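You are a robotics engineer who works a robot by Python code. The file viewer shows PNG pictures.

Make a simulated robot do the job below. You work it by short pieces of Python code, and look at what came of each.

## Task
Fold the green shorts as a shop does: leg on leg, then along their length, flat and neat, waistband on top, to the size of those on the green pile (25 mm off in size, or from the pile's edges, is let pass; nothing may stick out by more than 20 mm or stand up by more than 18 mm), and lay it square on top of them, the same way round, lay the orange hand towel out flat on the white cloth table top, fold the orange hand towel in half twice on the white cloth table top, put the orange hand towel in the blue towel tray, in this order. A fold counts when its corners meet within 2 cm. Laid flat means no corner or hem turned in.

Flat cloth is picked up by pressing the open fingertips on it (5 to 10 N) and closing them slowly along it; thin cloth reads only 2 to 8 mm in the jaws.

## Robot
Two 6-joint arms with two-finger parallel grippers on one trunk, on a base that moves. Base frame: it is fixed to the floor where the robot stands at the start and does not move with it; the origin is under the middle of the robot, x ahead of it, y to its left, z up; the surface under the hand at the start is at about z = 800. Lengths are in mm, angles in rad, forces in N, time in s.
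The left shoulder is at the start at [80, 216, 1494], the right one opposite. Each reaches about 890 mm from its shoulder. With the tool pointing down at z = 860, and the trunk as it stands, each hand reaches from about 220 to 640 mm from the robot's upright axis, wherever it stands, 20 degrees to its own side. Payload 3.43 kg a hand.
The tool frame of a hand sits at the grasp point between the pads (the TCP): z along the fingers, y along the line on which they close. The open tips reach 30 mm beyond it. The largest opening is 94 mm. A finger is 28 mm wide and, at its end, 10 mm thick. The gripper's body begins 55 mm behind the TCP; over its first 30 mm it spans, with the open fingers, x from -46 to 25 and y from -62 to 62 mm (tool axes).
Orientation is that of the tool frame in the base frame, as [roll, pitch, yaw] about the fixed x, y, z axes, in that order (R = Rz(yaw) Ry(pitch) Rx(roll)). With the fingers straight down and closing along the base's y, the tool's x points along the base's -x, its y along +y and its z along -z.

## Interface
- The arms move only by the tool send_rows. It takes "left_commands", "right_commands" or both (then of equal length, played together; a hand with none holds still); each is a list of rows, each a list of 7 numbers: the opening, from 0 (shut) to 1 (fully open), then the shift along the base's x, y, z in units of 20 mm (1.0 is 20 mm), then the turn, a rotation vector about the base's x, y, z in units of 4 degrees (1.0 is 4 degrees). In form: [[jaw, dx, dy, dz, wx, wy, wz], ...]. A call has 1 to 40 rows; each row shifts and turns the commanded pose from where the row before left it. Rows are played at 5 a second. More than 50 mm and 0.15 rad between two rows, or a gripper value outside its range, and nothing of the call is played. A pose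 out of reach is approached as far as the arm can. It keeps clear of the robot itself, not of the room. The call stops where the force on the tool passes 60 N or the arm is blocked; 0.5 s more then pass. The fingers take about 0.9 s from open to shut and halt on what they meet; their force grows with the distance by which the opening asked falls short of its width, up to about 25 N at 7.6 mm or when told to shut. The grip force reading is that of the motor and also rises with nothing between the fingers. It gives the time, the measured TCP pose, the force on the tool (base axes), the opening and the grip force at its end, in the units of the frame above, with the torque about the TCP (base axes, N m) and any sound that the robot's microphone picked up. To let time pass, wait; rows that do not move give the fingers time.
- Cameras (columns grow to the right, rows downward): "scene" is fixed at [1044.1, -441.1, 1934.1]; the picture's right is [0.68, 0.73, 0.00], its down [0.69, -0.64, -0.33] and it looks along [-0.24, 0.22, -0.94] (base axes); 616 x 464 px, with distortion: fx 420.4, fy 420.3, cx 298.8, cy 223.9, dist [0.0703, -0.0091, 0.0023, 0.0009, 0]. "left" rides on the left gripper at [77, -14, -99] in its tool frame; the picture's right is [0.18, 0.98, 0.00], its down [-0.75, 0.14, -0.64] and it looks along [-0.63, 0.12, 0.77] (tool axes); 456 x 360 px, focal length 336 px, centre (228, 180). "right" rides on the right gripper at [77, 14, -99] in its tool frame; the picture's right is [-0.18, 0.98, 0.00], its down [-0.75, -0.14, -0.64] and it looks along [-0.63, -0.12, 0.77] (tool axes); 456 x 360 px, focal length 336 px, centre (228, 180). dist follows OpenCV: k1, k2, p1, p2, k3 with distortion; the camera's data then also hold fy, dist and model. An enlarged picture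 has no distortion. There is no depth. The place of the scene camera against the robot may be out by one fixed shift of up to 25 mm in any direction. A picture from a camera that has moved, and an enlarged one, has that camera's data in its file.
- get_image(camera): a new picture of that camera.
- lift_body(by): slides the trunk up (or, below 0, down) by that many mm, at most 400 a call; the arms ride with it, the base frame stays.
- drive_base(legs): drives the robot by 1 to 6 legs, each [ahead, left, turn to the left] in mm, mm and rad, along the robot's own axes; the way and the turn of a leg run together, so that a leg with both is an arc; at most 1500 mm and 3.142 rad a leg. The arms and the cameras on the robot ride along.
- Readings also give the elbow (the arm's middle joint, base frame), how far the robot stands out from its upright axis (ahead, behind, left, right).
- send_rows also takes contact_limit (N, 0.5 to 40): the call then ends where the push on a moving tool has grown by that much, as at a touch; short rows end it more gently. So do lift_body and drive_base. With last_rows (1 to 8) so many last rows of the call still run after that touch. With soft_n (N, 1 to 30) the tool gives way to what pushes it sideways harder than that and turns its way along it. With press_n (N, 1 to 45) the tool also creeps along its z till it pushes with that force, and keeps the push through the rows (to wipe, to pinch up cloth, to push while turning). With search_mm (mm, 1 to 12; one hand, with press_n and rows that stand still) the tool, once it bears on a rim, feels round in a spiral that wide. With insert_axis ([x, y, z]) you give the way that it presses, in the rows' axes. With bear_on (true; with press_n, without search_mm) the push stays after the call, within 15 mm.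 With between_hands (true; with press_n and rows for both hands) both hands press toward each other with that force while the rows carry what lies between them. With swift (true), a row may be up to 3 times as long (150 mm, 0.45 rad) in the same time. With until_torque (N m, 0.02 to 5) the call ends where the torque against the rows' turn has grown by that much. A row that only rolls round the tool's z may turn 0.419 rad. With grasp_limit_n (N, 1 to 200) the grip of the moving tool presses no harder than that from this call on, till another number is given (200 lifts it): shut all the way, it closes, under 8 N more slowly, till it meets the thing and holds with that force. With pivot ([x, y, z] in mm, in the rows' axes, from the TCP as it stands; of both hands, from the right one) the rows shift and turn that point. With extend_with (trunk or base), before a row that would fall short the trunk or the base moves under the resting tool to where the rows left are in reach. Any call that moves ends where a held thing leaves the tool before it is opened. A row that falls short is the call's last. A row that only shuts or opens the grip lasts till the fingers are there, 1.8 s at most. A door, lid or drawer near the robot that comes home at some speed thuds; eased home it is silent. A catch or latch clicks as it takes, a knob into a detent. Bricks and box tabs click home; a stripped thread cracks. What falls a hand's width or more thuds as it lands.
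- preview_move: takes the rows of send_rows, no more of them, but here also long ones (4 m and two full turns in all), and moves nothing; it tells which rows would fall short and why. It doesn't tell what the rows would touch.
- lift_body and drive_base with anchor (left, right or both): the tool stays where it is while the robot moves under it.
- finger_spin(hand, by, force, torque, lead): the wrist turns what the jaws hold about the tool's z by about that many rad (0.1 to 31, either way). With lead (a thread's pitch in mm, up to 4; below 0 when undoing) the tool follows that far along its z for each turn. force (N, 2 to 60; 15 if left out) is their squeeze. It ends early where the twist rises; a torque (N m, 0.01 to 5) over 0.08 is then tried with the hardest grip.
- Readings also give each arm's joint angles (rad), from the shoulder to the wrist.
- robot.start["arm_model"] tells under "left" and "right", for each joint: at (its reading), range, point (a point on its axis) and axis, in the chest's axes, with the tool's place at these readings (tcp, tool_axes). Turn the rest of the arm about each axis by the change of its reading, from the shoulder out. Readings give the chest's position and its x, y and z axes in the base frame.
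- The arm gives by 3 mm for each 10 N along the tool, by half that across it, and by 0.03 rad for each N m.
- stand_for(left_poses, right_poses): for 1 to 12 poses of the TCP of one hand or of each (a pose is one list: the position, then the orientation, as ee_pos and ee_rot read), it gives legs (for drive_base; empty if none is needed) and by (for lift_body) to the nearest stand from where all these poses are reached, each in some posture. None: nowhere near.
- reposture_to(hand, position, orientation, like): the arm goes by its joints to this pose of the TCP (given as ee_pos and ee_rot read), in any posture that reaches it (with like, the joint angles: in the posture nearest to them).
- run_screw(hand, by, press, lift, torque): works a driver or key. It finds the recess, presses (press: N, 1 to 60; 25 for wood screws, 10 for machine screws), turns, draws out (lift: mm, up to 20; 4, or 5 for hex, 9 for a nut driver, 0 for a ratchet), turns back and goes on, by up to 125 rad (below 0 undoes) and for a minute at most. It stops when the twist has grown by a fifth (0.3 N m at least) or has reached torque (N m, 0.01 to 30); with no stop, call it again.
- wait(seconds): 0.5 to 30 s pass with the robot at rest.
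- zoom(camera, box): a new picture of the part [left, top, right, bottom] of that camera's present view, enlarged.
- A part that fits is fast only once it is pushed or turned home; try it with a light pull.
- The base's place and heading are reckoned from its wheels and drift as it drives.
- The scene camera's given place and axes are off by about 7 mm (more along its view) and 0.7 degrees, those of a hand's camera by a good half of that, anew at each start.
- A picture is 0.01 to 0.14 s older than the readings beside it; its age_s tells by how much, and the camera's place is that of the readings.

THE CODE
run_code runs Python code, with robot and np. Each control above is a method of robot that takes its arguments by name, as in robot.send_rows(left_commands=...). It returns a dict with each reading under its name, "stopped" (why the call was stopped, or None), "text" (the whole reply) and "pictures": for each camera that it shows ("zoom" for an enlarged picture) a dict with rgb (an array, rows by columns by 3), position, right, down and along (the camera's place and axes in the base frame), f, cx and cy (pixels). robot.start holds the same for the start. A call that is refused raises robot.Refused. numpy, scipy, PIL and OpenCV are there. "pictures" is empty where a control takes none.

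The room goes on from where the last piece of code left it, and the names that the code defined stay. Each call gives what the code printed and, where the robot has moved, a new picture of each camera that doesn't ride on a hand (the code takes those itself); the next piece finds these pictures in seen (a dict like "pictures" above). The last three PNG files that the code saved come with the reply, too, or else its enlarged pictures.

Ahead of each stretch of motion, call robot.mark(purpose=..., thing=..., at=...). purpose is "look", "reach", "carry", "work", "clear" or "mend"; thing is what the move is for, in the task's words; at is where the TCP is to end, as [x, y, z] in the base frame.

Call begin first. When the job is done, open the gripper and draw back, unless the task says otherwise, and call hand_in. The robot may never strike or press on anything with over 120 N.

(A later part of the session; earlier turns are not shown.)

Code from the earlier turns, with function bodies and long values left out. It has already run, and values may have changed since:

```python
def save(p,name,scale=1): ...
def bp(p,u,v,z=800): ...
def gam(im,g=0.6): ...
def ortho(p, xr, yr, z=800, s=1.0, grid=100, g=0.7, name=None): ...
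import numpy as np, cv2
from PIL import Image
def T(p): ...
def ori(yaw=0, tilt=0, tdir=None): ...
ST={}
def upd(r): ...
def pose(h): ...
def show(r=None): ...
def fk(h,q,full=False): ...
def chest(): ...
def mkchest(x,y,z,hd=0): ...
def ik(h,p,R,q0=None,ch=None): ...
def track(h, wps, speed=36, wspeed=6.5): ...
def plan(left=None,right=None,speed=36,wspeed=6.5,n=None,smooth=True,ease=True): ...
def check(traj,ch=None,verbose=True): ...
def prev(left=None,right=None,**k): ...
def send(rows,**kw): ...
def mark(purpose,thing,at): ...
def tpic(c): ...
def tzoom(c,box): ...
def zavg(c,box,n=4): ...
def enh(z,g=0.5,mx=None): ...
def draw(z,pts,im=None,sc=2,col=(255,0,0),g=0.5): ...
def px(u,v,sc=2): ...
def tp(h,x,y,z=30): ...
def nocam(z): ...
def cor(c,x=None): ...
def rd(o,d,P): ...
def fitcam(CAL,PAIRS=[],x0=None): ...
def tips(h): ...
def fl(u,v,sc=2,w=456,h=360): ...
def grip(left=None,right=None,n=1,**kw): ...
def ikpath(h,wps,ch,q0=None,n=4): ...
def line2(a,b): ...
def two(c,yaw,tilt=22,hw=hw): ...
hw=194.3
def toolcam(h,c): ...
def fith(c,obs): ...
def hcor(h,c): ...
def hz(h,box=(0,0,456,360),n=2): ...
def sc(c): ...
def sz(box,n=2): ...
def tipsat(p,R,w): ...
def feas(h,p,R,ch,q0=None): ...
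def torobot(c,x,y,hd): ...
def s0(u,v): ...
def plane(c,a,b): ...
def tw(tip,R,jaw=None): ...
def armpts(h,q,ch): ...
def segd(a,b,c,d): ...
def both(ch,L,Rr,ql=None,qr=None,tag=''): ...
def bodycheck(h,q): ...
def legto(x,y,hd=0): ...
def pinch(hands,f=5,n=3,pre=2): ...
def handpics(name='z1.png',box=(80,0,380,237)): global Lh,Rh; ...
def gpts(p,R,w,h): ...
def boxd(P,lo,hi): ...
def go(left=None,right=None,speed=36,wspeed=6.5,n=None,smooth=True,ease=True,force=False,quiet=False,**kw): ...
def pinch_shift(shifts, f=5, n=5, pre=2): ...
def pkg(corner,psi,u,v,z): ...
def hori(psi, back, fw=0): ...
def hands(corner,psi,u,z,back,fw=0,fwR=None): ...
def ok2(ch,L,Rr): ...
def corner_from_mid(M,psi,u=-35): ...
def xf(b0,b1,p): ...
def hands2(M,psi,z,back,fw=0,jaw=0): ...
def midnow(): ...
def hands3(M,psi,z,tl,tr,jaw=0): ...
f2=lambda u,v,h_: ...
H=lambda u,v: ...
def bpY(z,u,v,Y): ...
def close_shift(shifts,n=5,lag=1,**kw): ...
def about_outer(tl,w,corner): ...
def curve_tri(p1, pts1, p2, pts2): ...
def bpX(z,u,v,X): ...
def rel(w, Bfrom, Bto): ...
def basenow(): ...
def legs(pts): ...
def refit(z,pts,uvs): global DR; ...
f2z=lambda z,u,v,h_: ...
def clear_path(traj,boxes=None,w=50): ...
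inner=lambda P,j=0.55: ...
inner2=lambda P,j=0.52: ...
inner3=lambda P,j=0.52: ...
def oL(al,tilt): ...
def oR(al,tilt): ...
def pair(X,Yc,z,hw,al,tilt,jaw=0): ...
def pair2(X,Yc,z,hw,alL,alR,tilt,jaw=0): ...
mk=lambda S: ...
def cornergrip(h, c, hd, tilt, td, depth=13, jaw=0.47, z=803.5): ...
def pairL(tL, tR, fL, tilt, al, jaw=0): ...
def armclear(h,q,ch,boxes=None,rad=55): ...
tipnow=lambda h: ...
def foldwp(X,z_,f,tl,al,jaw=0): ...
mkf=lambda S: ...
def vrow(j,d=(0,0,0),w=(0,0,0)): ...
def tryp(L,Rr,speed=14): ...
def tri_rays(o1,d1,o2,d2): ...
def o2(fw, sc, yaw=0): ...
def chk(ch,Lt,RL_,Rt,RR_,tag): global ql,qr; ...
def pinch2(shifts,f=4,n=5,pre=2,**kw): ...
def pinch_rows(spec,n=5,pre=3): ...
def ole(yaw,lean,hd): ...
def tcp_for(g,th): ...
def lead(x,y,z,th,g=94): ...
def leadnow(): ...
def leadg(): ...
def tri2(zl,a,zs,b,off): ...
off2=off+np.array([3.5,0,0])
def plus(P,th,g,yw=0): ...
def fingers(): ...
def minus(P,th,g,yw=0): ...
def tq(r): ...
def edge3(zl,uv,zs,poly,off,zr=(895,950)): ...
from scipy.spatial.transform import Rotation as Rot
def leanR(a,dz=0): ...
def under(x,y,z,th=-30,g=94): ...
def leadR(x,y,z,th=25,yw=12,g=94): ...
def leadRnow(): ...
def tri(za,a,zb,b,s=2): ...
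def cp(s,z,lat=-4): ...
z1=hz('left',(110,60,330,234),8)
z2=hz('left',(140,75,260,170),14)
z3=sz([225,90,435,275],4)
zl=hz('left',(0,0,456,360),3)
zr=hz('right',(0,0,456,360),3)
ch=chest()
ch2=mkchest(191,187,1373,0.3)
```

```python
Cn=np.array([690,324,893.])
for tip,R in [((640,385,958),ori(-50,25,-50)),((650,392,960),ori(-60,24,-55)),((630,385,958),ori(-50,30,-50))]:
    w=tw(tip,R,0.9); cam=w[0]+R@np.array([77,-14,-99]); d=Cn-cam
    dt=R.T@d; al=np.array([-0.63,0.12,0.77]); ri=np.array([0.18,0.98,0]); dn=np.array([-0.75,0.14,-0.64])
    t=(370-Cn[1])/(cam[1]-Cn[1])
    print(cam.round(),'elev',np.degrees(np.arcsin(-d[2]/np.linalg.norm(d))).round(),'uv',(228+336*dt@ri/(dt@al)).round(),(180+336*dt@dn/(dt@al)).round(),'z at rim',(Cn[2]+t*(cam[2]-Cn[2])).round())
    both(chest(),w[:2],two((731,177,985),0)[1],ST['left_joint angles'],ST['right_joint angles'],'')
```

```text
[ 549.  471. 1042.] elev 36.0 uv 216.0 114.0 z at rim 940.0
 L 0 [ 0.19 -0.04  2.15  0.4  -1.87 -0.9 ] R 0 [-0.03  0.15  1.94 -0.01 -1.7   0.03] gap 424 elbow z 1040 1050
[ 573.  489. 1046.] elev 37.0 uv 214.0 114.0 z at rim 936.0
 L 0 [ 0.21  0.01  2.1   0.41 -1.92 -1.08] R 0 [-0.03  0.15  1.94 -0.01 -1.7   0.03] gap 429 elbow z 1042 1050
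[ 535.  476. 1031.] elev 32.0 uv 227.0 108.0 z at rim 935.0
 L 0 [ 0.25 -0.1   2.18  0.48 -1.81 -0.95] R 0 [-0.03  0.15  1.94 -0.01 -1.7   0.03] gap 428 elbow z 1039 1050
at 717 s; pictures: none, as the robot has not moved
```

```python
Rv=ori(-48,25,-48)
Lp,Rp_=two((731,177,990),-0.5,hw=193.5)
mark('reach','blue towel tray',tw((648,384,962),Rv)[0])
tR=tipnow('right')
r=go(left=[tw((690,350,955),ori(-85,12,-30),0.8),tw((648,384,962),Rv,0.8)],right=[tw(tR+[-2,-8,25],pose('right')[1],0.6),tw((748,50,968),ori(3,18),0.55),(Rp_[0],Rp_[1],0.5)],speed=26)
zv=hz('left',(160,65,280,160),14); save(enh(zv,0.33),'a1.png',2)
zr=hz('right',(0,0,456,360),3); save(enh(zr,0.7),'a2.png',2)
z3=sz([330,115,400,175],6); save(enh(z3,0.6),'a3.png',1.6)
```

```text
left [638.  391.2 988.3] z [ 0.28 -0.31 -0.91] yaw -47.8 w 75.4 gf 0.1 F [-0.7 -1.1  0.2] q [0.178, -0.031, 0.0, 2.157, 0.386, -1.866, -0.853]
right [729.4 -15.  990.1] z [ 0.38 -0.01 -0.93] yaw -0.4 w 51.7 gf 0.0 F [0.6 0.1 0.4] q [-0.042, 0.145, 0.0, 1.962, -0.021, -1.721, 0.042]
base [191. 187.] 0.3 chest z 1403.3 t 720.3
at 720 s; pictures: scene, a1.png, a2.png, a3.png
```

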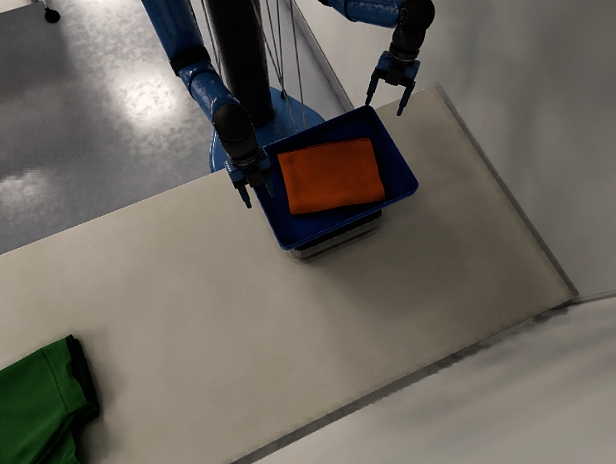

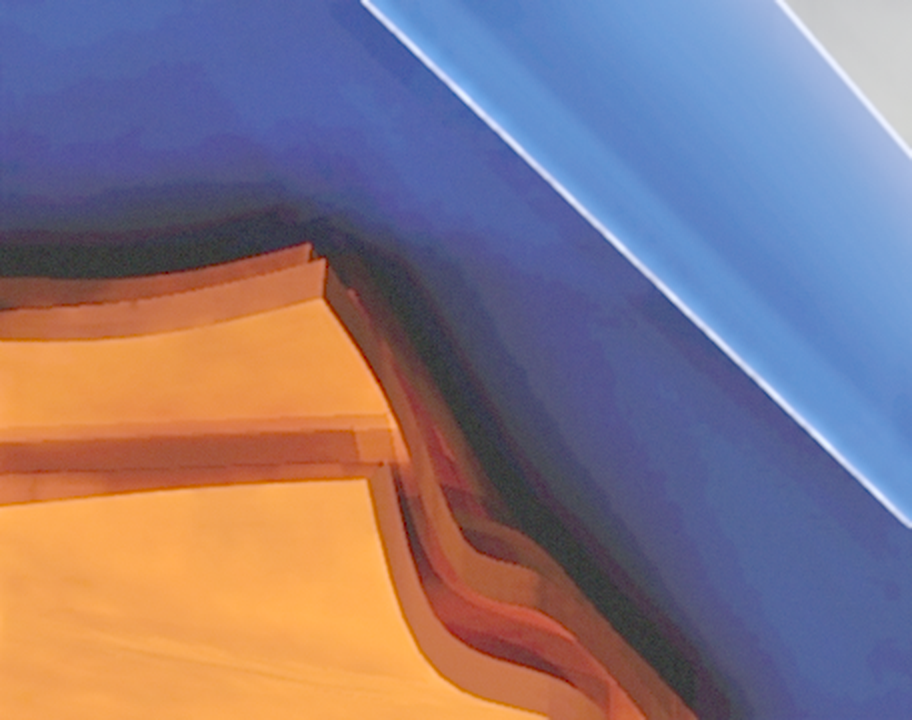

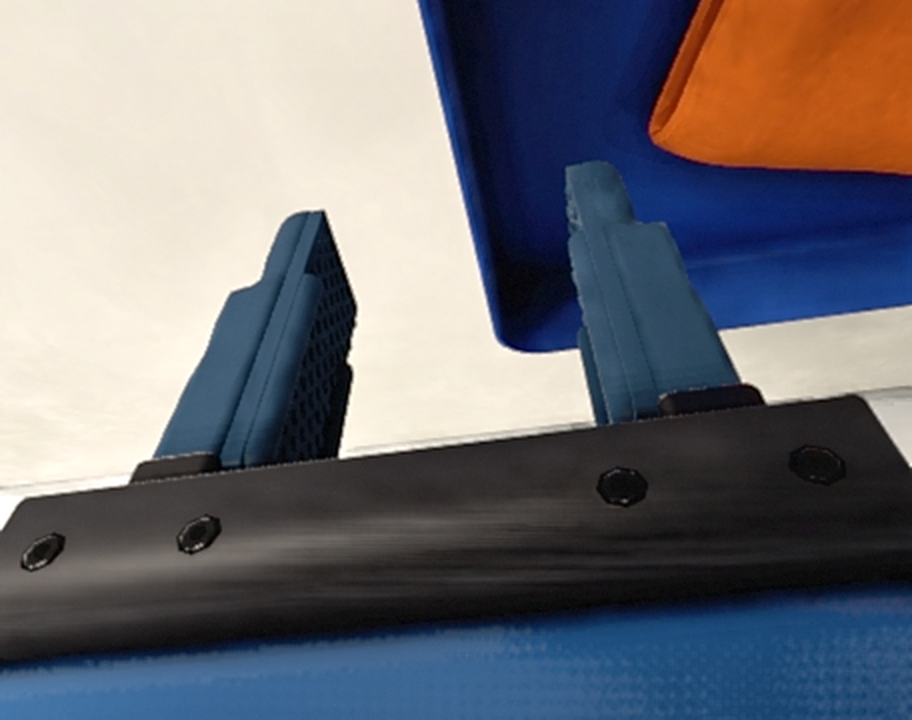

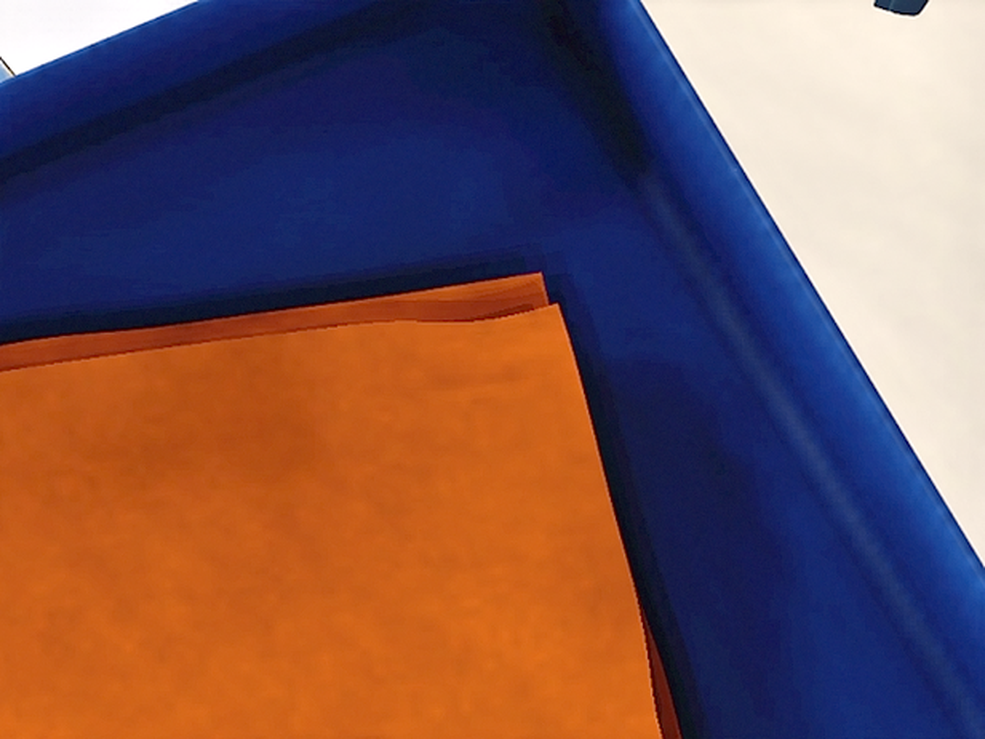

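```python
TRt=tri(zv,(325,297),z2,(142,198)); TRb=tri(zv,(325,259),z2,(150,171))
BRt=tri(zv,(369,478),z2,(355,308)); BRb=tri(zv,(388,461),z2,(385,270))
BLb=tri(zv,(355,290),z2,(335,163))
print('TR',TRt,TRb); print('BR',BRt,BRb); print('BL',BLb)
print('TL bottom',[bp(zv,308/2,243/2,zz).round(1) for zz in (890,893,896)])
print('right rim',bp(zr,418/2,0,932),bp(zr,460/2,180/2,932),bp(zr,493/2,320/2,932),'far',bp(zr,560/2,350/2,932),bp(zr,900/2,307/2,932))
print('left rim',bp(zv,365/2,0,932),bp(zv,910/2,523/2,932))
```

```text
TR (array([684.3, 329.8, 901.8]), np.float64(4.3)) (array([684.2, 329.3, 897.4]), np.float64(4.1))
BR (array([697. , 325.3, 911.7]), np.float64(4.2)) (array([698.8, 325.7, 908.8]), np.float64(4.0))
BL (array([694.4, 323.8, 891.1]), np.float64(2.6))
TL bottom [array([687.8, 325.3, 890. ]), array([685.3, 328. , 893. ]), array([682.8, 330.8, 896. ])]
right rim [704.18210306 -14.27630581 932.        ] [755.53514727 -14.66808024 932.        ] [828.19344838 -15.10571793 932.        ] far [858.03020861   7.70733845 932.        ] [862.02407659 134.80440753 932.        ]
left rim [638.32505493 381.73817925 932.        ] [701.32823428 381.07608524 932.        ]
at 720 s; pictures: none, as the robot has not moved
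```

```python
Lp,Rp_=two((730,178.5,980),-0.5,hw=193.5)
mark('reach','blue towel tray',Lp[0])
r=go(left=[(Lp[0],Lp[1],0.5)],right=[(Rp_[0],Rp_[1],0.5)],speed=30)
zl=hz('left',(0,0,456,360),3); save(enh(zl,0.7),'a1.png',2)
zr=hz('right',(0,0,456,360),3); save(enh(zr,0.7),'a2.png',2)
```

```text
left [730.6 371.6 982.5] z [ 0.38 -0.   -0.93] yaw -0.6 w 47.3 gf 0.1 F [ 0.8 -0.8  0.8] q [-0.075, 0.143, 0.0, 1.936, -0.026, -1.691, 0.052]
right [726.8 -14.4 978.9] z [ 0.37 -0.01 -0.93] yaw -0.8 w 46.6 gf 0.0 F [-0.2 -0.6 -0.7] q [-0.044, 0.131, 0.0, 1.943, -0.023, -1.698, 0.052]
base [191. 187.] 0.3 chest z 1403.3 t 723.2
at 723 s; pictures: scene, a1.png, a2.png
```

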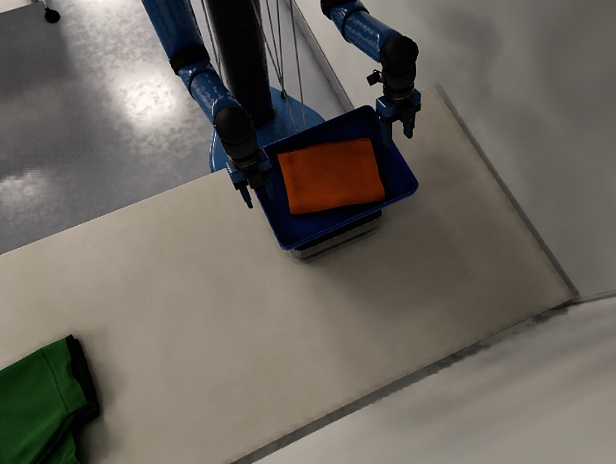

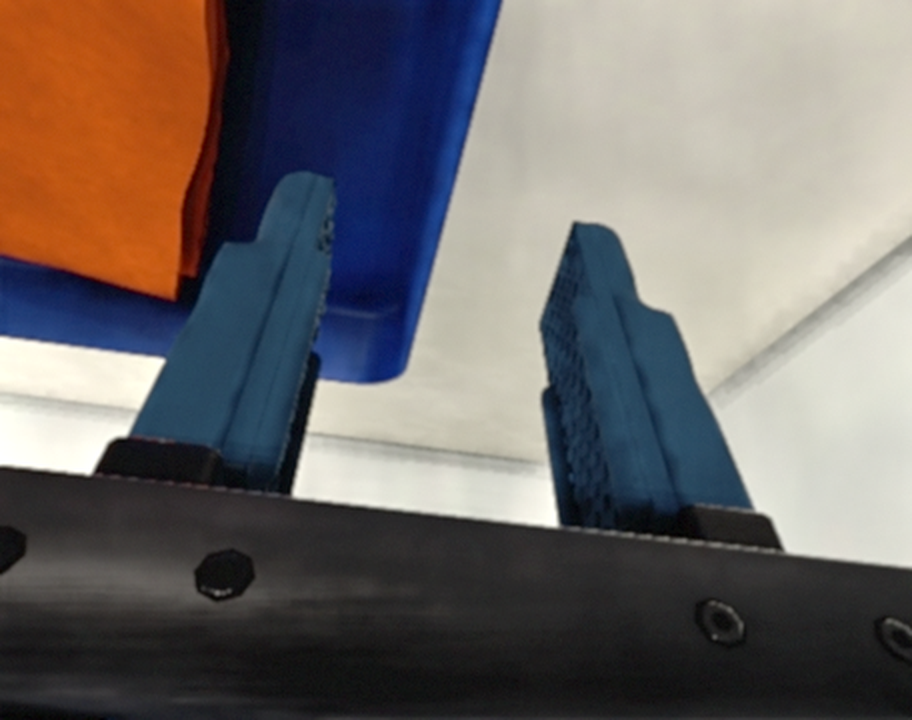

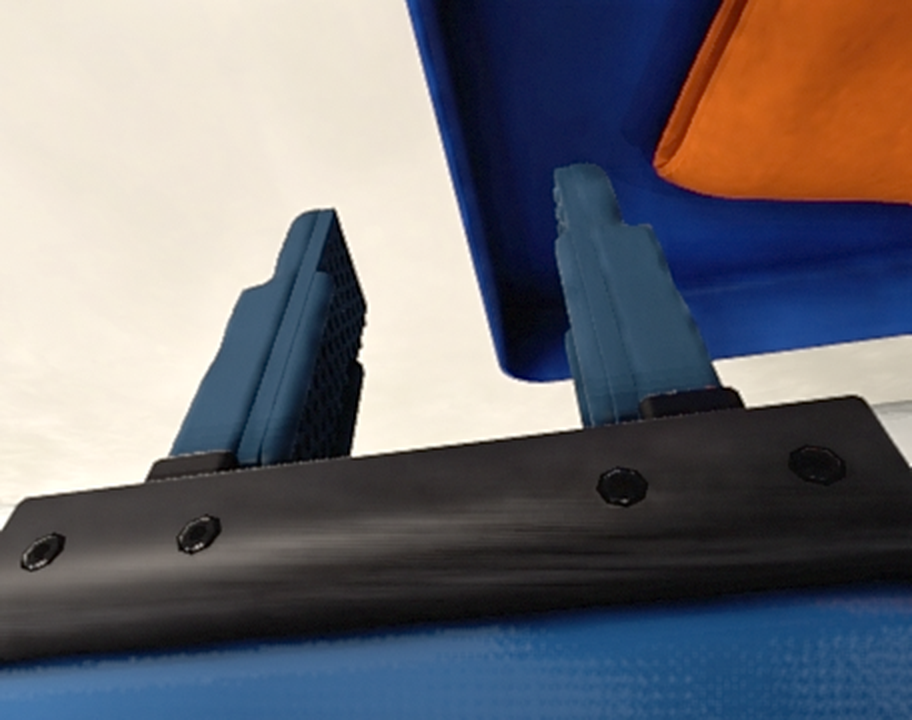

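```python
print('L rim',bp(zl,503/2,0,929),bp(zl,455/2,175/2,929),'far',bp(zl,340/2,381/2,929),'fingers mid',(bp(zl,332/2,180/2,950)+bp(zl,574/2,223/2,950))/2)
print('R rim',bp(zr,406/2,0,929),bp(zr,452/2,180/2,929),'far',bp(zr,560/2,379/2,929),'fingers mid',(bp(zr,334/2,209/2,947)+bp(zr,556/2,170/2,947))/2)
print(tipnow('left'),tipnow('right'))
```

```text
L rim [701.08551915 376.55649579 929.        ] [744.42032301 375.23012015 929.        ] far [861.36606032 350.31442218 929.        ] fingers mid [729.47572701 374.4037842  950.        ]
R rim [694.86784678 -14.56114414 929.        ] [742.20914467 -15.06341875 929.        ] far [860.11641227   5.54519587 929.        ] fingers mid [725.85148327 -15.09447415 947.        ]
[741.94090741 371.51396107 954.7074211 ] [737.82499529 -14.61677505 951.00680841]
at 723 s; pictures: none, as the robot has not moved
```

```python
c0=np.array([725,178.7,935.])
Lg,Rg=two(c0,-0.5,hw=193)
mark('reach','blue towel tray',Lg[0])
r=go(left=[(Lg[0],Lg[1],0.36)],right=[(Rg[0],Rg[1],0.36)],speed=14)
r=grip(left=0,right=0,n=4,grasp_limit_n=200)
zl=hz('left',(0,0,456,360),2); save(enh(zl,0.7),'a1.png',1.5)
zr=hz('right',(0,0,456,360),2); save(enh(zr,0.7),'a2.png',1.5)
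```

```text
left [726.6 372.  933.5] z [ 0.37 -0.   -0.93] yaw -0.6 w 34.4 gf 0.0 F [-0.8  0.4  0.7] q [-0.077, 0.093, 0.0, 1.843, -0.028, -1.55, 0.058]
right [723.6 -14.8 934.9] z [ 0.37  0.   -0.93] yaw -0.3 w 33.4 gf 0.1 F [-0.3  0.6  0.3] q [-0.04, 0.082, 0.0, 1.859, -0.016, -1.557, 0.047]
base [191. 187.] 0.3 chest z 1403.3 t 725.4
left [726.7 372.3 933.8] z [ 0.37 -0.   -0.93] yaw -0.7 w 2.7 gf 25.3 F [0.3 0.6 0.7] q [-0.073, 0.093, 0.0, 1.841, -0.024, -1.55, 0.054]
right [723.7 -13.4 936.2] z [ 0.38 -0.   -0.92] yaw -0.5 w 2.8 gf 24.8 F [ 1.7 -0.9  2.1] q [-0.044, 0.079, 0.0, 1.862, -0.023, -1.552, 0.052]
base [192. 187.] 0.3 chest z 1403.4 t 727.2
at 727 s; pictures: scene, a1.png, a2.png
```

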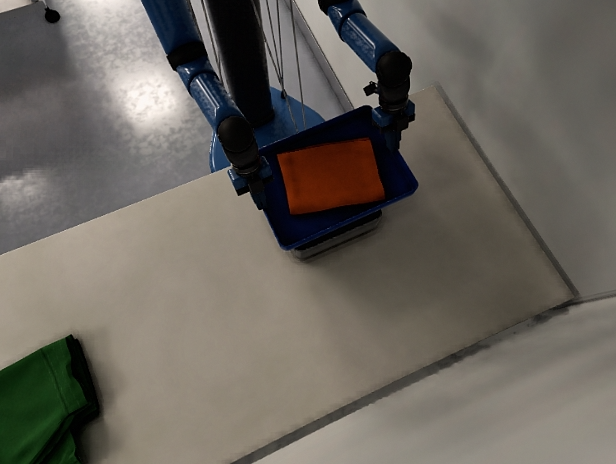

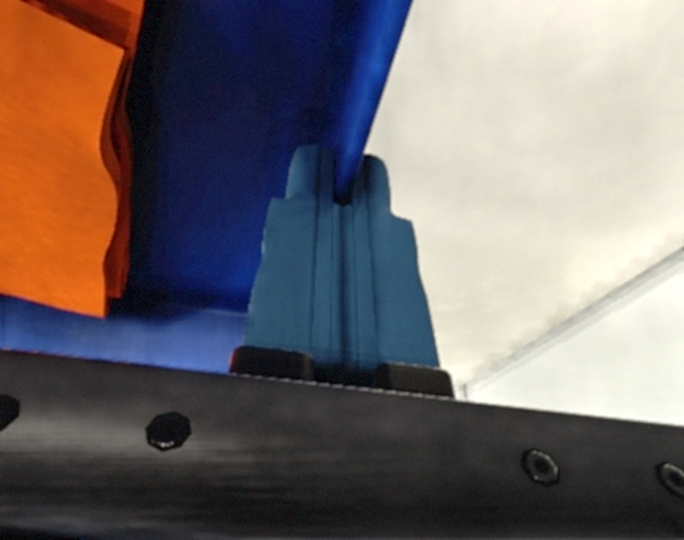

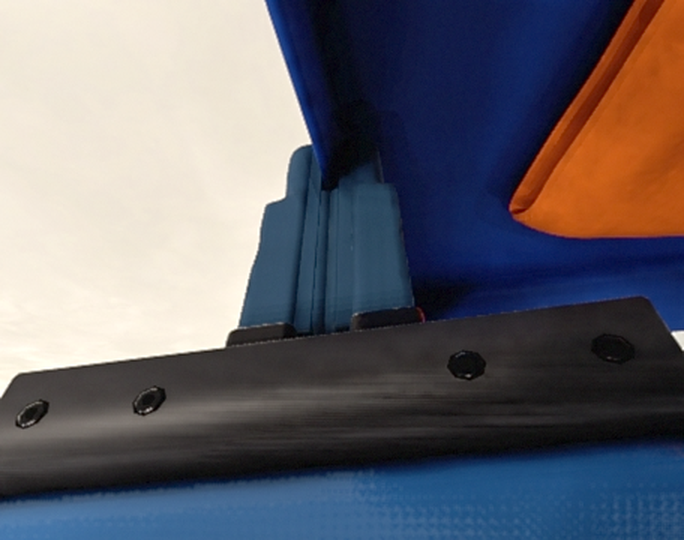

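```python
def rigid(cs):
    (pl,Rl),(pr,Rr)=pose('left')[:2],pose('right')[:2]; c=(pl+pr)/2
    y0=np.degrees(np.arctan2(-(pl-pr)[0],(pl-pr)[1])); Ls=[];Rs=[]
    for cc,yw in cs:
        Q=Rot.from_euler('z',(yw-y0) if yw is not None else 0,degrees=True).as_matrix()
        Ls.append((np.array(cc)+Q@(pl-c),Q@Rl,0.0)); Rs.append((np.array(cc)+Q@(pr-c),Q@Rr,0.0))
    return Ls,Rs
cN=(pose('left')[0]+pose('right')[0])/2
mark('carry','blue towel tray',cN+[0,193,40])
Ls,Rs=rigid([(cN+[0,0,40],None)])
r=go(left=Ls,right=Rs,speed=10)
print(r['left_wrist_torque'],r['right_wrist_torque'])
zl=hz('left',(0,0,456,360),2); save(enh(zl,0.7),'a1.png',1.5)
save(enh(sz([225,90,435,275],2),0.7),'a2.png',1.4)
```

```text
left [726.4 372.6 973. ] z [ 0.37 -0.   -0.93] yaw -0.6 w 2.6 gf 24.7 F [ 0.  -0.3 -2.3] q [-0.073, 0.127, 0.0, 1.93, -0.023, -1.674, 0.052]
right [725.1 -14.8 974.7] z [ 0.38 -0.   -0.93] yaw -0.6 w 2.7 gf 24.6 F [ 0.2  1.4 -2.5] q [-0.042, 0.115, 0.0, 1.946, -0.019, -1.674, 0.049]
base [191. 187.] 0.3 chest z 1402.7 t 728.8
[-0.04, 0.0, 0.06] [0.13, 0.08, -0.09]
at 729 s; pictures: scene, a1.png, a2.png
```

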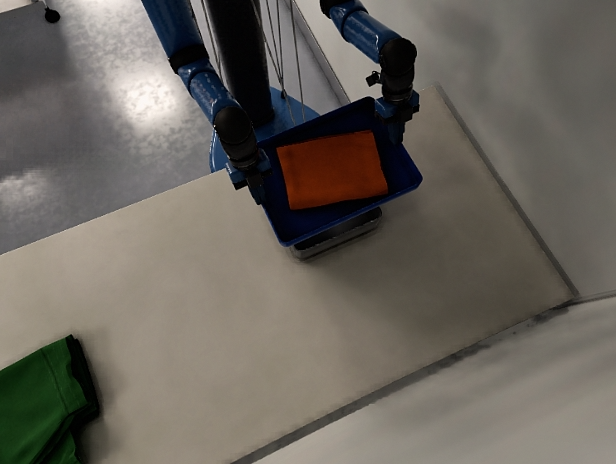

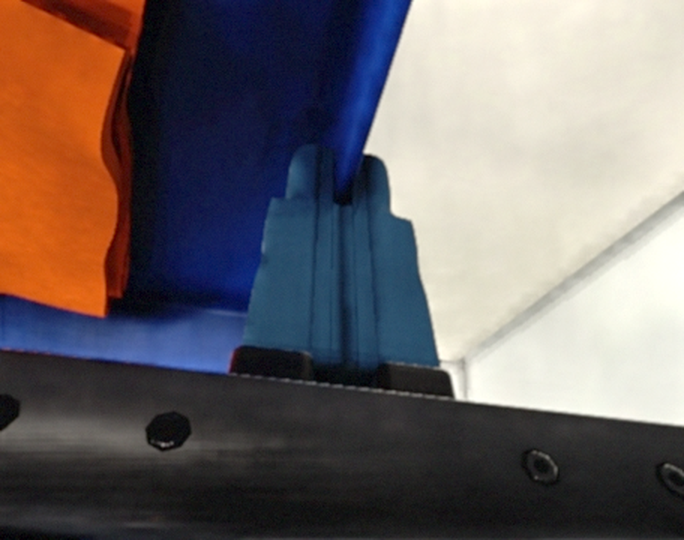

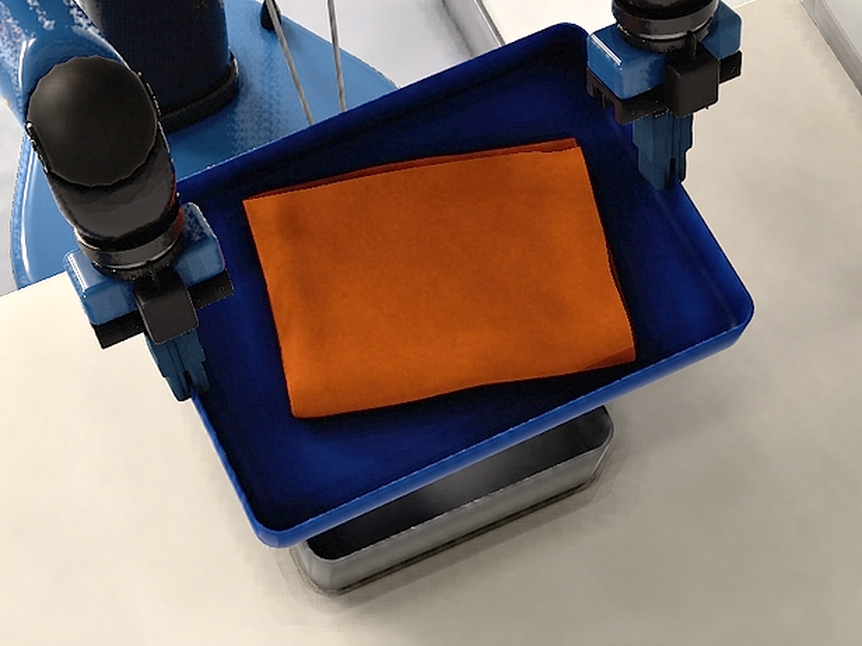

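```python
mark('carry','blue towel tray',(738,-108,973))
leg=legto(204,-293,0); print(leg)
r=robot.drive_base(legs=[leg]); upd(r); show(r)
z3=sz([0,130,400,464],3)
o=ortho(dict(z3),(540,1200),(-700,300),800,0.9,grid=100,g=0.7,name='a1.png')
z0=robot.start['pictures']['scene']
try:
    o=ortho(sc(dict(z0)),(540,1200),(-700,300),843,0.9,grid=100,g=0.7,name='a2.png')
except Exception as e: print('start ortho',e); save(z0,'a2.png',1.5)
```

```text
[11.207890395453557, -479.9797723445433, -0.005503905496942407]
left [ 738.8 -124.7  974.1] z [ 0.37 -0.01 -0.93] yaw -1.2 w 2.6 gf 24.7 F [-0.1 -3.1 -2.1] q [-0.073, 0.127, 0.0, 1.932, -0.023, -1.676, 0.052]
right [ 732.4 -512.3  972.6] z [ 0.38 -0.   -0.93] yaw -0.9 w 2.7 gf 25.4 F [ 0.1  3.4 -1.9] q [-0.042, 0.115, 0.0, 1.946, -0.019, -1.674, 0.049]
base [ 197. -307.] -0.2 chest z 1402.1 t 752.7
at 753 s; pictures: scene, a1.png, a2.png
```

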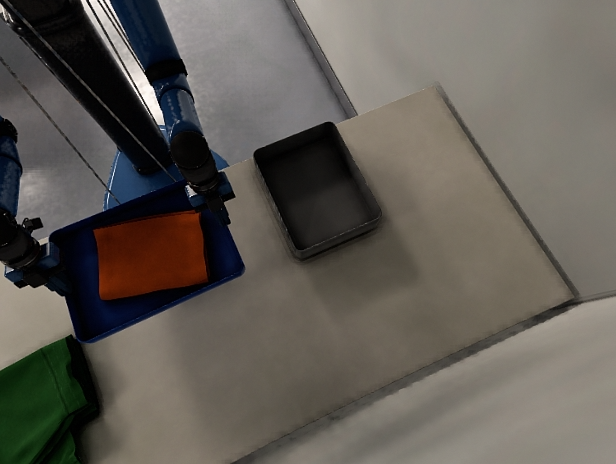

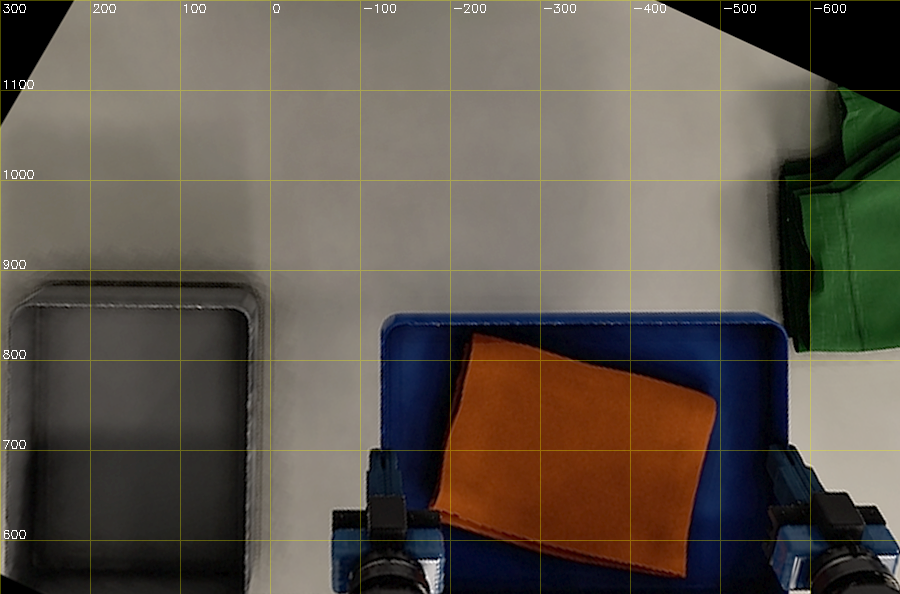

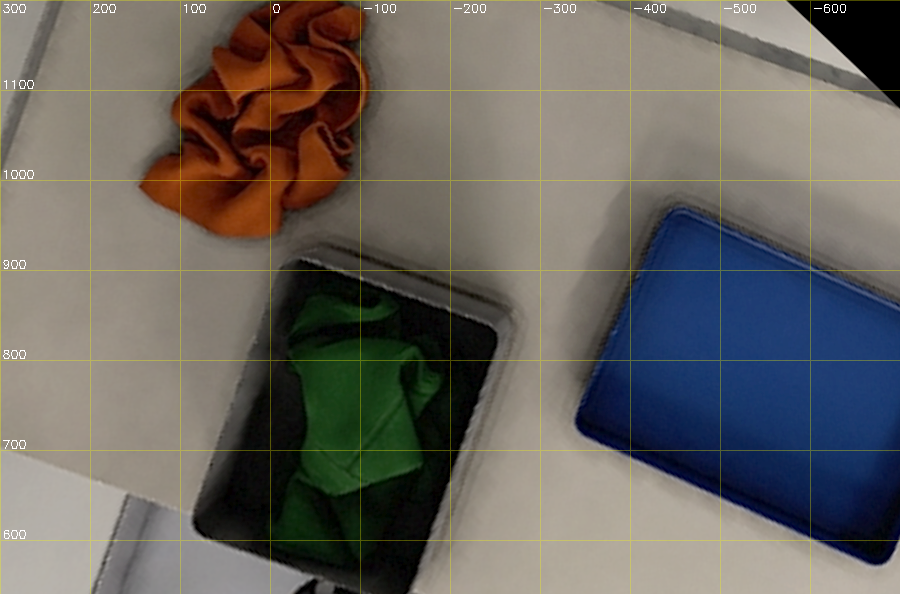

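```python
def toT(p):
    q=dict(p); v=lambda a:(T(np.array(a,float)*1000)-T(np.zeros(3)))/1000
    q['position']=T(np.array(p['position'],float))
    for k in('right','down','along'): q[k]=v(p[k])
    return q
s0=sc(toT(z0)); print(s0['position'],z3['position'])
o=ortho(s0,(720,1120),(-540,-20),843,1.7,grid=50,g=0.7,name='a2.png')
z3=sz([20,160,270,360],3)
o=ortho(dict(z3),(550,950),(-580,-60),967,1.7,grid=50,g=0.7,name='a1.png')
```

```text
[1136.31925374  -95.50855786 1916.58082261] [1136.09896408  -95.79399168 1916.58082261]
at 753 s; pictures: a2.png, a1.png
```

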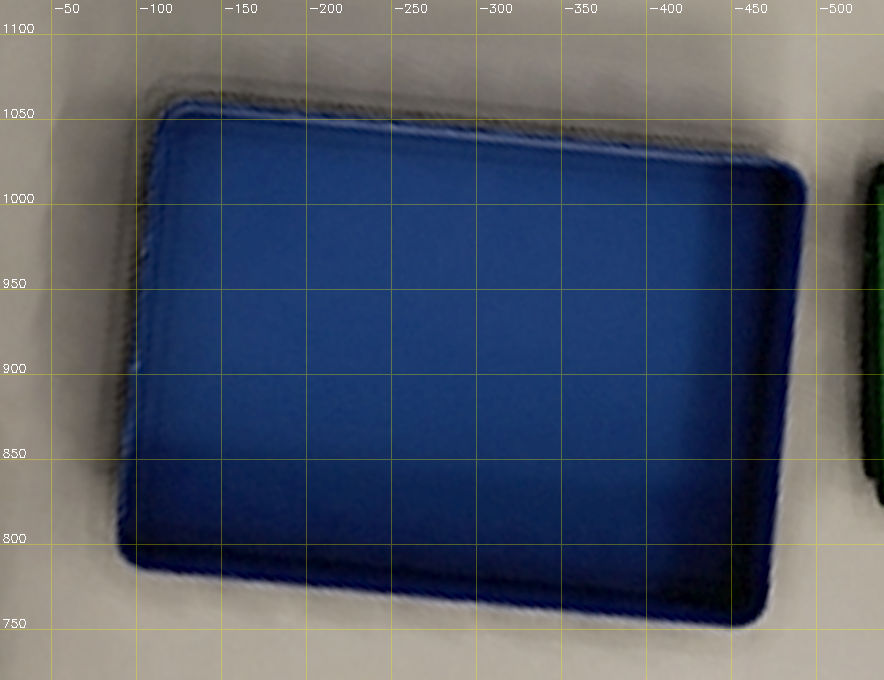

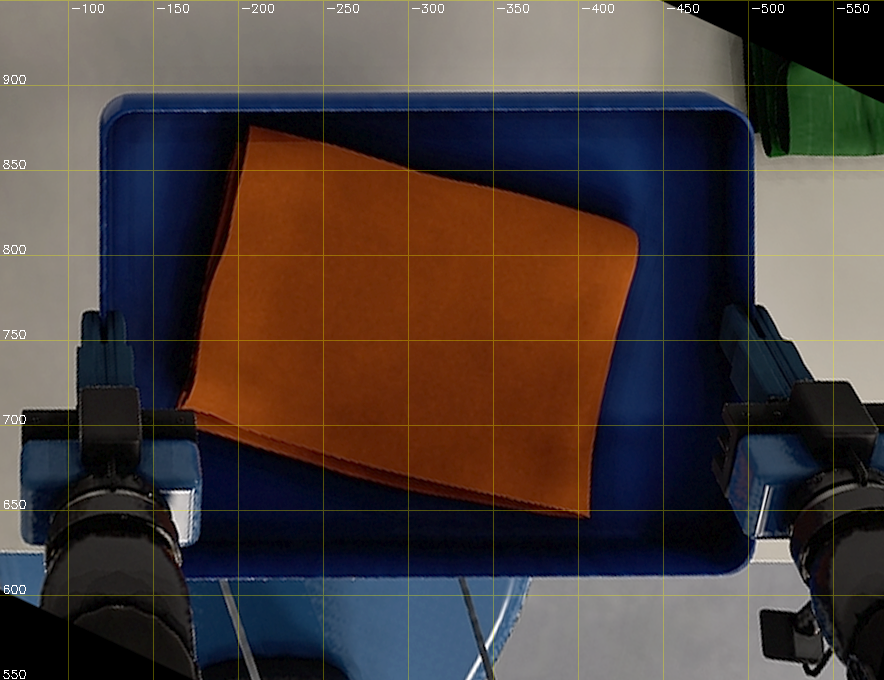

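```python
cN=(pose('left')[0]+pose('right')[0])/2; d=pose('left')[0]-pose('right')[0]; y0=np.degrees(np.arctan2(-d[0],d[1]))
cE=cN+[158,20.8,0]; cE[2]=862
Ls,Rs=rigid([((cN[0]+85,cN[1]+12,945),y0-3.2),((cE[0]-12,cE[1]-1,898),y0-5.5),(cE,y0-5.8)])
mark('carry','blue towel tray',Ls[-1][0]-[0,0,12])
r=go(left=Ls,right=Rs,speed=20)
cN=(pose('left')[0]+pose('right')[0])/2
Ls,Rs=rigid([((cN[0],cN[1],845),None)])
r=go(left=Ls,right=Rs,speed=2.5,smooth=False,ease=False,contact_limit=3)
r=robot.wait(seconds=0.5); upd(r); print(r['left_mean force'],r['right_mean force'],r['left_wrist_torque'],r['right_wrist_torque'])
z3=sz([60,220,300,420],3)
o=ortho(dict(z3),(720,1120),(-540,-20),843,1.7,grid=50,g=0.7,name='a1.png')
```

```text
left [ 914.1 -105.5  860.9] z [ 0.37 -0.04 -0.93] yaw -6.8 w 2.6 gf 25.1 F [ 0.4 -1.  -2.4] q [0.0, 0.644, 0.0, 0.78, 0.047, -1.044, -0.126]
right [ 870.  -488.9  862.2] z [ 0.38 -0.04 -0.93] yaw -6.7 w 2.7 gf 25.1 F [ 0.1  1.9 -1.9] q [-0.089, 0.48, 0.0, 1.063, -0.079, -1.162, 0.216]
base [ 197. -306.] -0.2 chest z 1402.5 t 755.7
STOPPED: stopped in row 7 (left hand): the force on the tool changed by as much as was asked; the commanded pose now lies on the row's line, as far along as the tool got
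left [ 914.8 -105.4  849.4] z [ 0.37 -0.04 -0.93] yaw -6.9 w 2.9 gf 24.8 F [-0.6  2.7 -2.4] q [-0.002, 0.665, 0.0, 0.707, 0.049, -0.986, -0.133]
right [ 870.7 -488.9  850.1] z [ 0.38 -0.04 -0.92] yaw -6.9 w 2.7 gf 24.5 F [-0.7 -2.7 -1.4] q [-0.089, 0.483, 0.0, 1.019, -0.084, -1.119, 0.227]
base [ 197. -306.] -0.2 chest z 1402.5 t 757.6
[0.83, 2.16, -2.48] [-0.99, -2.25, -0.59] [-0.05, -0.14, -0.06] [-0.02, -0.04, 0.02]
at 758 s; pictures: scene, a1.png
```

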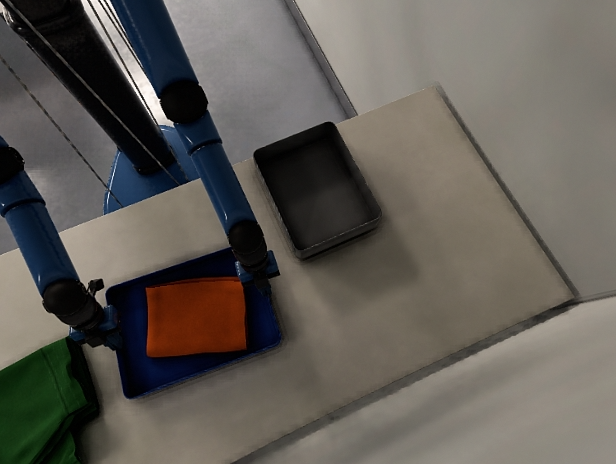

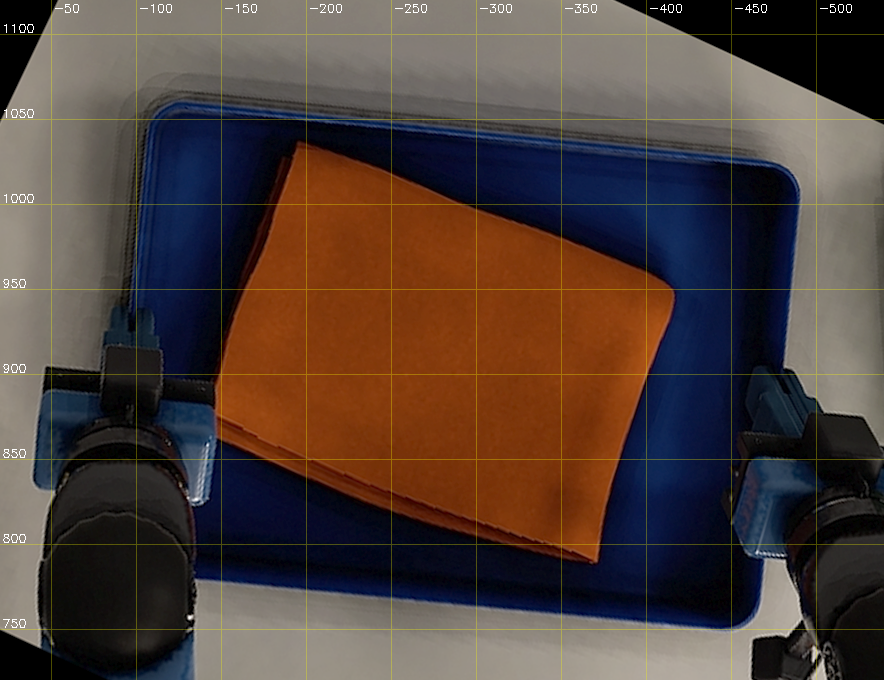

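```python
r=send({'left_commands':[vrow(0,(0,0,-1.3)),vrow(0,(0,0,-1.2)),vrow(0)],'right_commands':[vrow(0,(0,0,-0.8)),vrow(0,(0,0,-0.7)),vrow(0)]}); show(r)
(pl,Rl),(pr,Rr)=pose('left')[:2],pose('right')[:2]
mark('clear','blue towel tray',(700,-90,1010))
r=grip(left=0.33,right=0.33,n=2)
Lw=[(pl+[-12,1,42],Rl,0.4),(pl+[-70,8,105],Rl,0.6),(np.array([690,-85,1010.]),ori(0,22),0.8)]
Rw=[(pr+[-12,1,42],Rr,0.4),(pr+[-60,0,105],Rr,0.6),(np.array([690,-500,1010.]),ori(0,22),0.8)]
r=go(left=Lw,right=Rw,speed=30)
z3=sz([60,220,300,420],4)
o=ortho(dict(z3),(720,1120),(-540,-20),843,1.7,grid=50,g=0.7,name='a1.png')
zl=hz('left',(0,0,456,360),3); save(enh(zl,0.6),'a2.png',2)
zr=hz('right',(0,0,456,360),3); save(enh(zr,0.6),'a3.png',2)
```

```text
left [ 914.2 -104.2  847.6] z [ 0.37 -0.04 -0.93] yaw -6.6 w 2.8 gf 25.4 F [0.9 0.1 0.5] q [0.0, 0.668, 0.0, 0.691, 0.051, -0.977, -0.133]
right [ 871.  -489.4  850.1] z [ 0.38 -0.04 -0.92] yaw -6.7 w 2.7 gf 24.9 F [-0.5 -1.   1.4] q [-0.089, 0.489, 0.0, 1.009, -0.086, -1.115, 0.223]
base [ 197. -306.] -0.2 chest z 1402.1 t 758.7
left [ 916.  -103.7  847.7] z [ 0.37 -0.05 -0.93] yaw -6.9 w 30.8 gf 0.1 F [ 0.4  0.  -0.3] q [0.0, 0.674, 0.0, 0.677, 0.052, -0.97, -0.133]
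right [ 870.4 -488.3  848.2] z [ 0.38 -0.04 -0.93] yaw -6.7 w 30.5 gf 0.1 F [ 0.1 -0.8  0.1] q [-0.091, 0.489, 0.0, 1.005, -0.086, -1.114, 0.225]
base [ 197. -306.] -0.2 chest z 1402.2 t 760.1
left [ 690.7  -85.6 1009.9] z [ 0.38  0.   -0.93] yaw -0.3 w 75.3 gf 0.0 F [-0.4  0.7 -0.1] q [0.026, 0.051, 0.0, 2.155, 0.007, -1.822, -0.023]
right [ 688.2 -503.7 1009.1] z [ 0.38 -0.   -0.93] yaw -0.2 w 74.8 gf 0.1 F [ 0.7 -0.1  0.3] q [-0.068, 0.051, 0.0, 2.15, -0.028, -1.817, 0.054]
base [ 197. -306.] -0.2 chest z 1402.2 t 763.4
at 763 s; pictures: scene, a1.png, a2.png, a3.png
```

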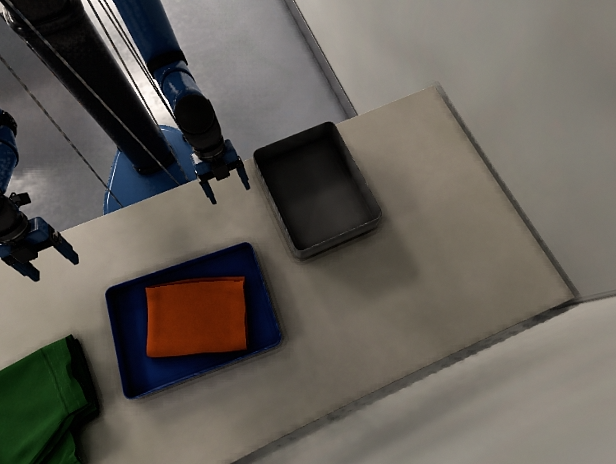

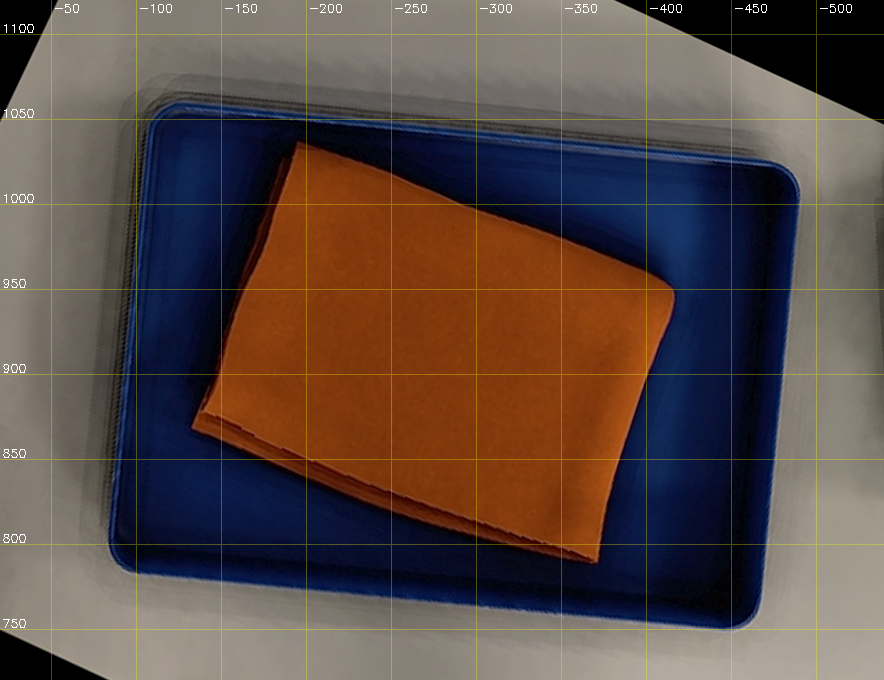

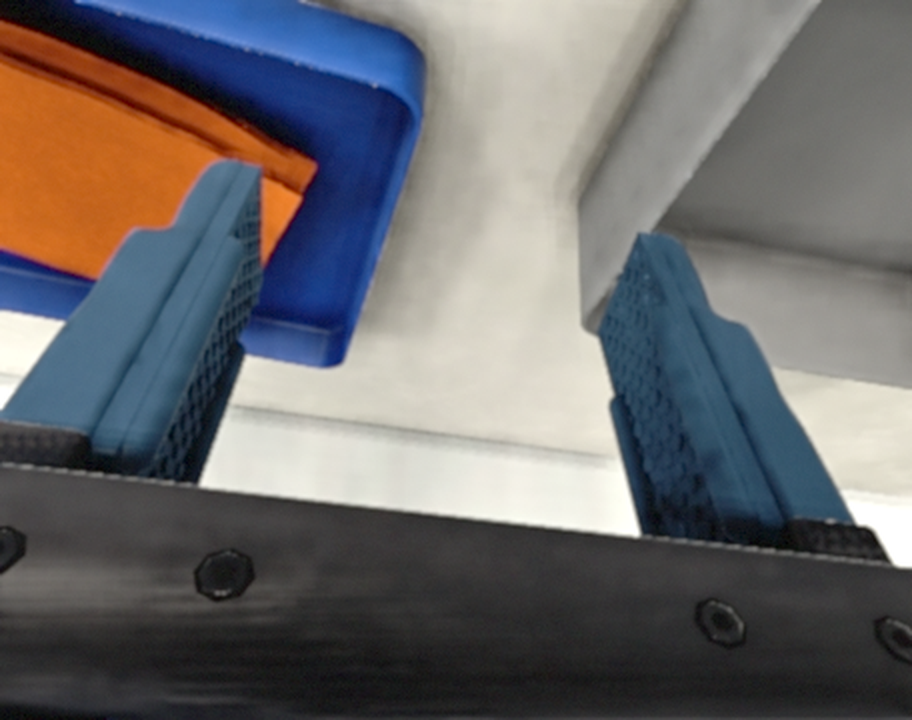

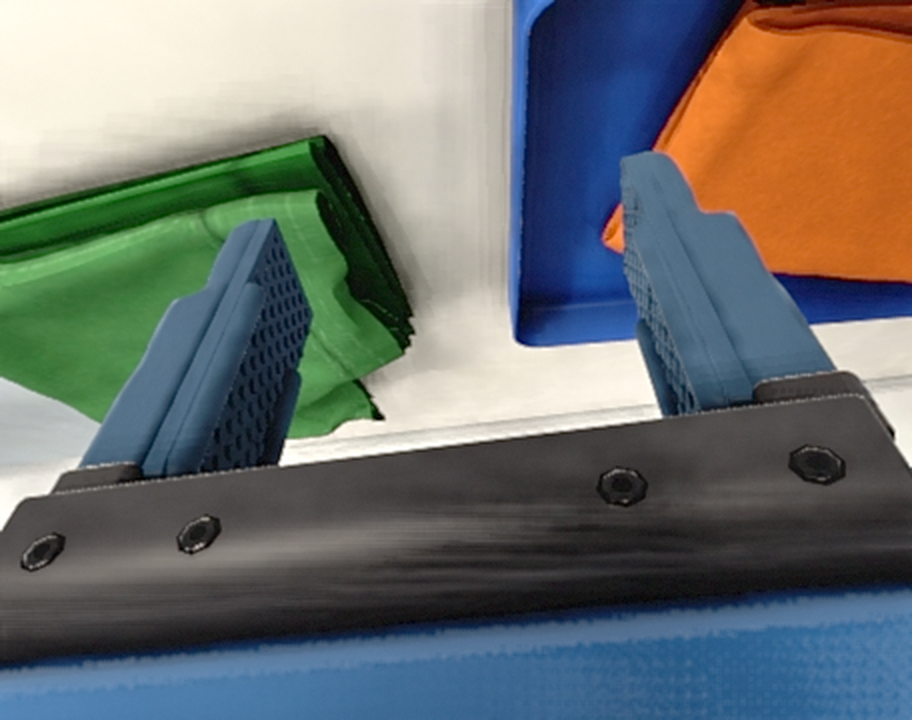

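```python
zc=hz('left',(115,55,195,118),12); save(enh(zc,0.4),'a1.png',2)
zs=sz([222,262,262,292],8)
print('scene corners'); save(enh(zs,0.6),'a2.png',1.4)
now=robot.get_image(camera='scene')['pictures']['scene']['rgb']
both_=np.hstack([gam(z0['rgb'],0.7),gam(now,0.7)]); Image.fromarray(both_).save('a3.png')
```

```text
scene corners
at 763 s; pictures: a1.png, a2.png, a3.png
```

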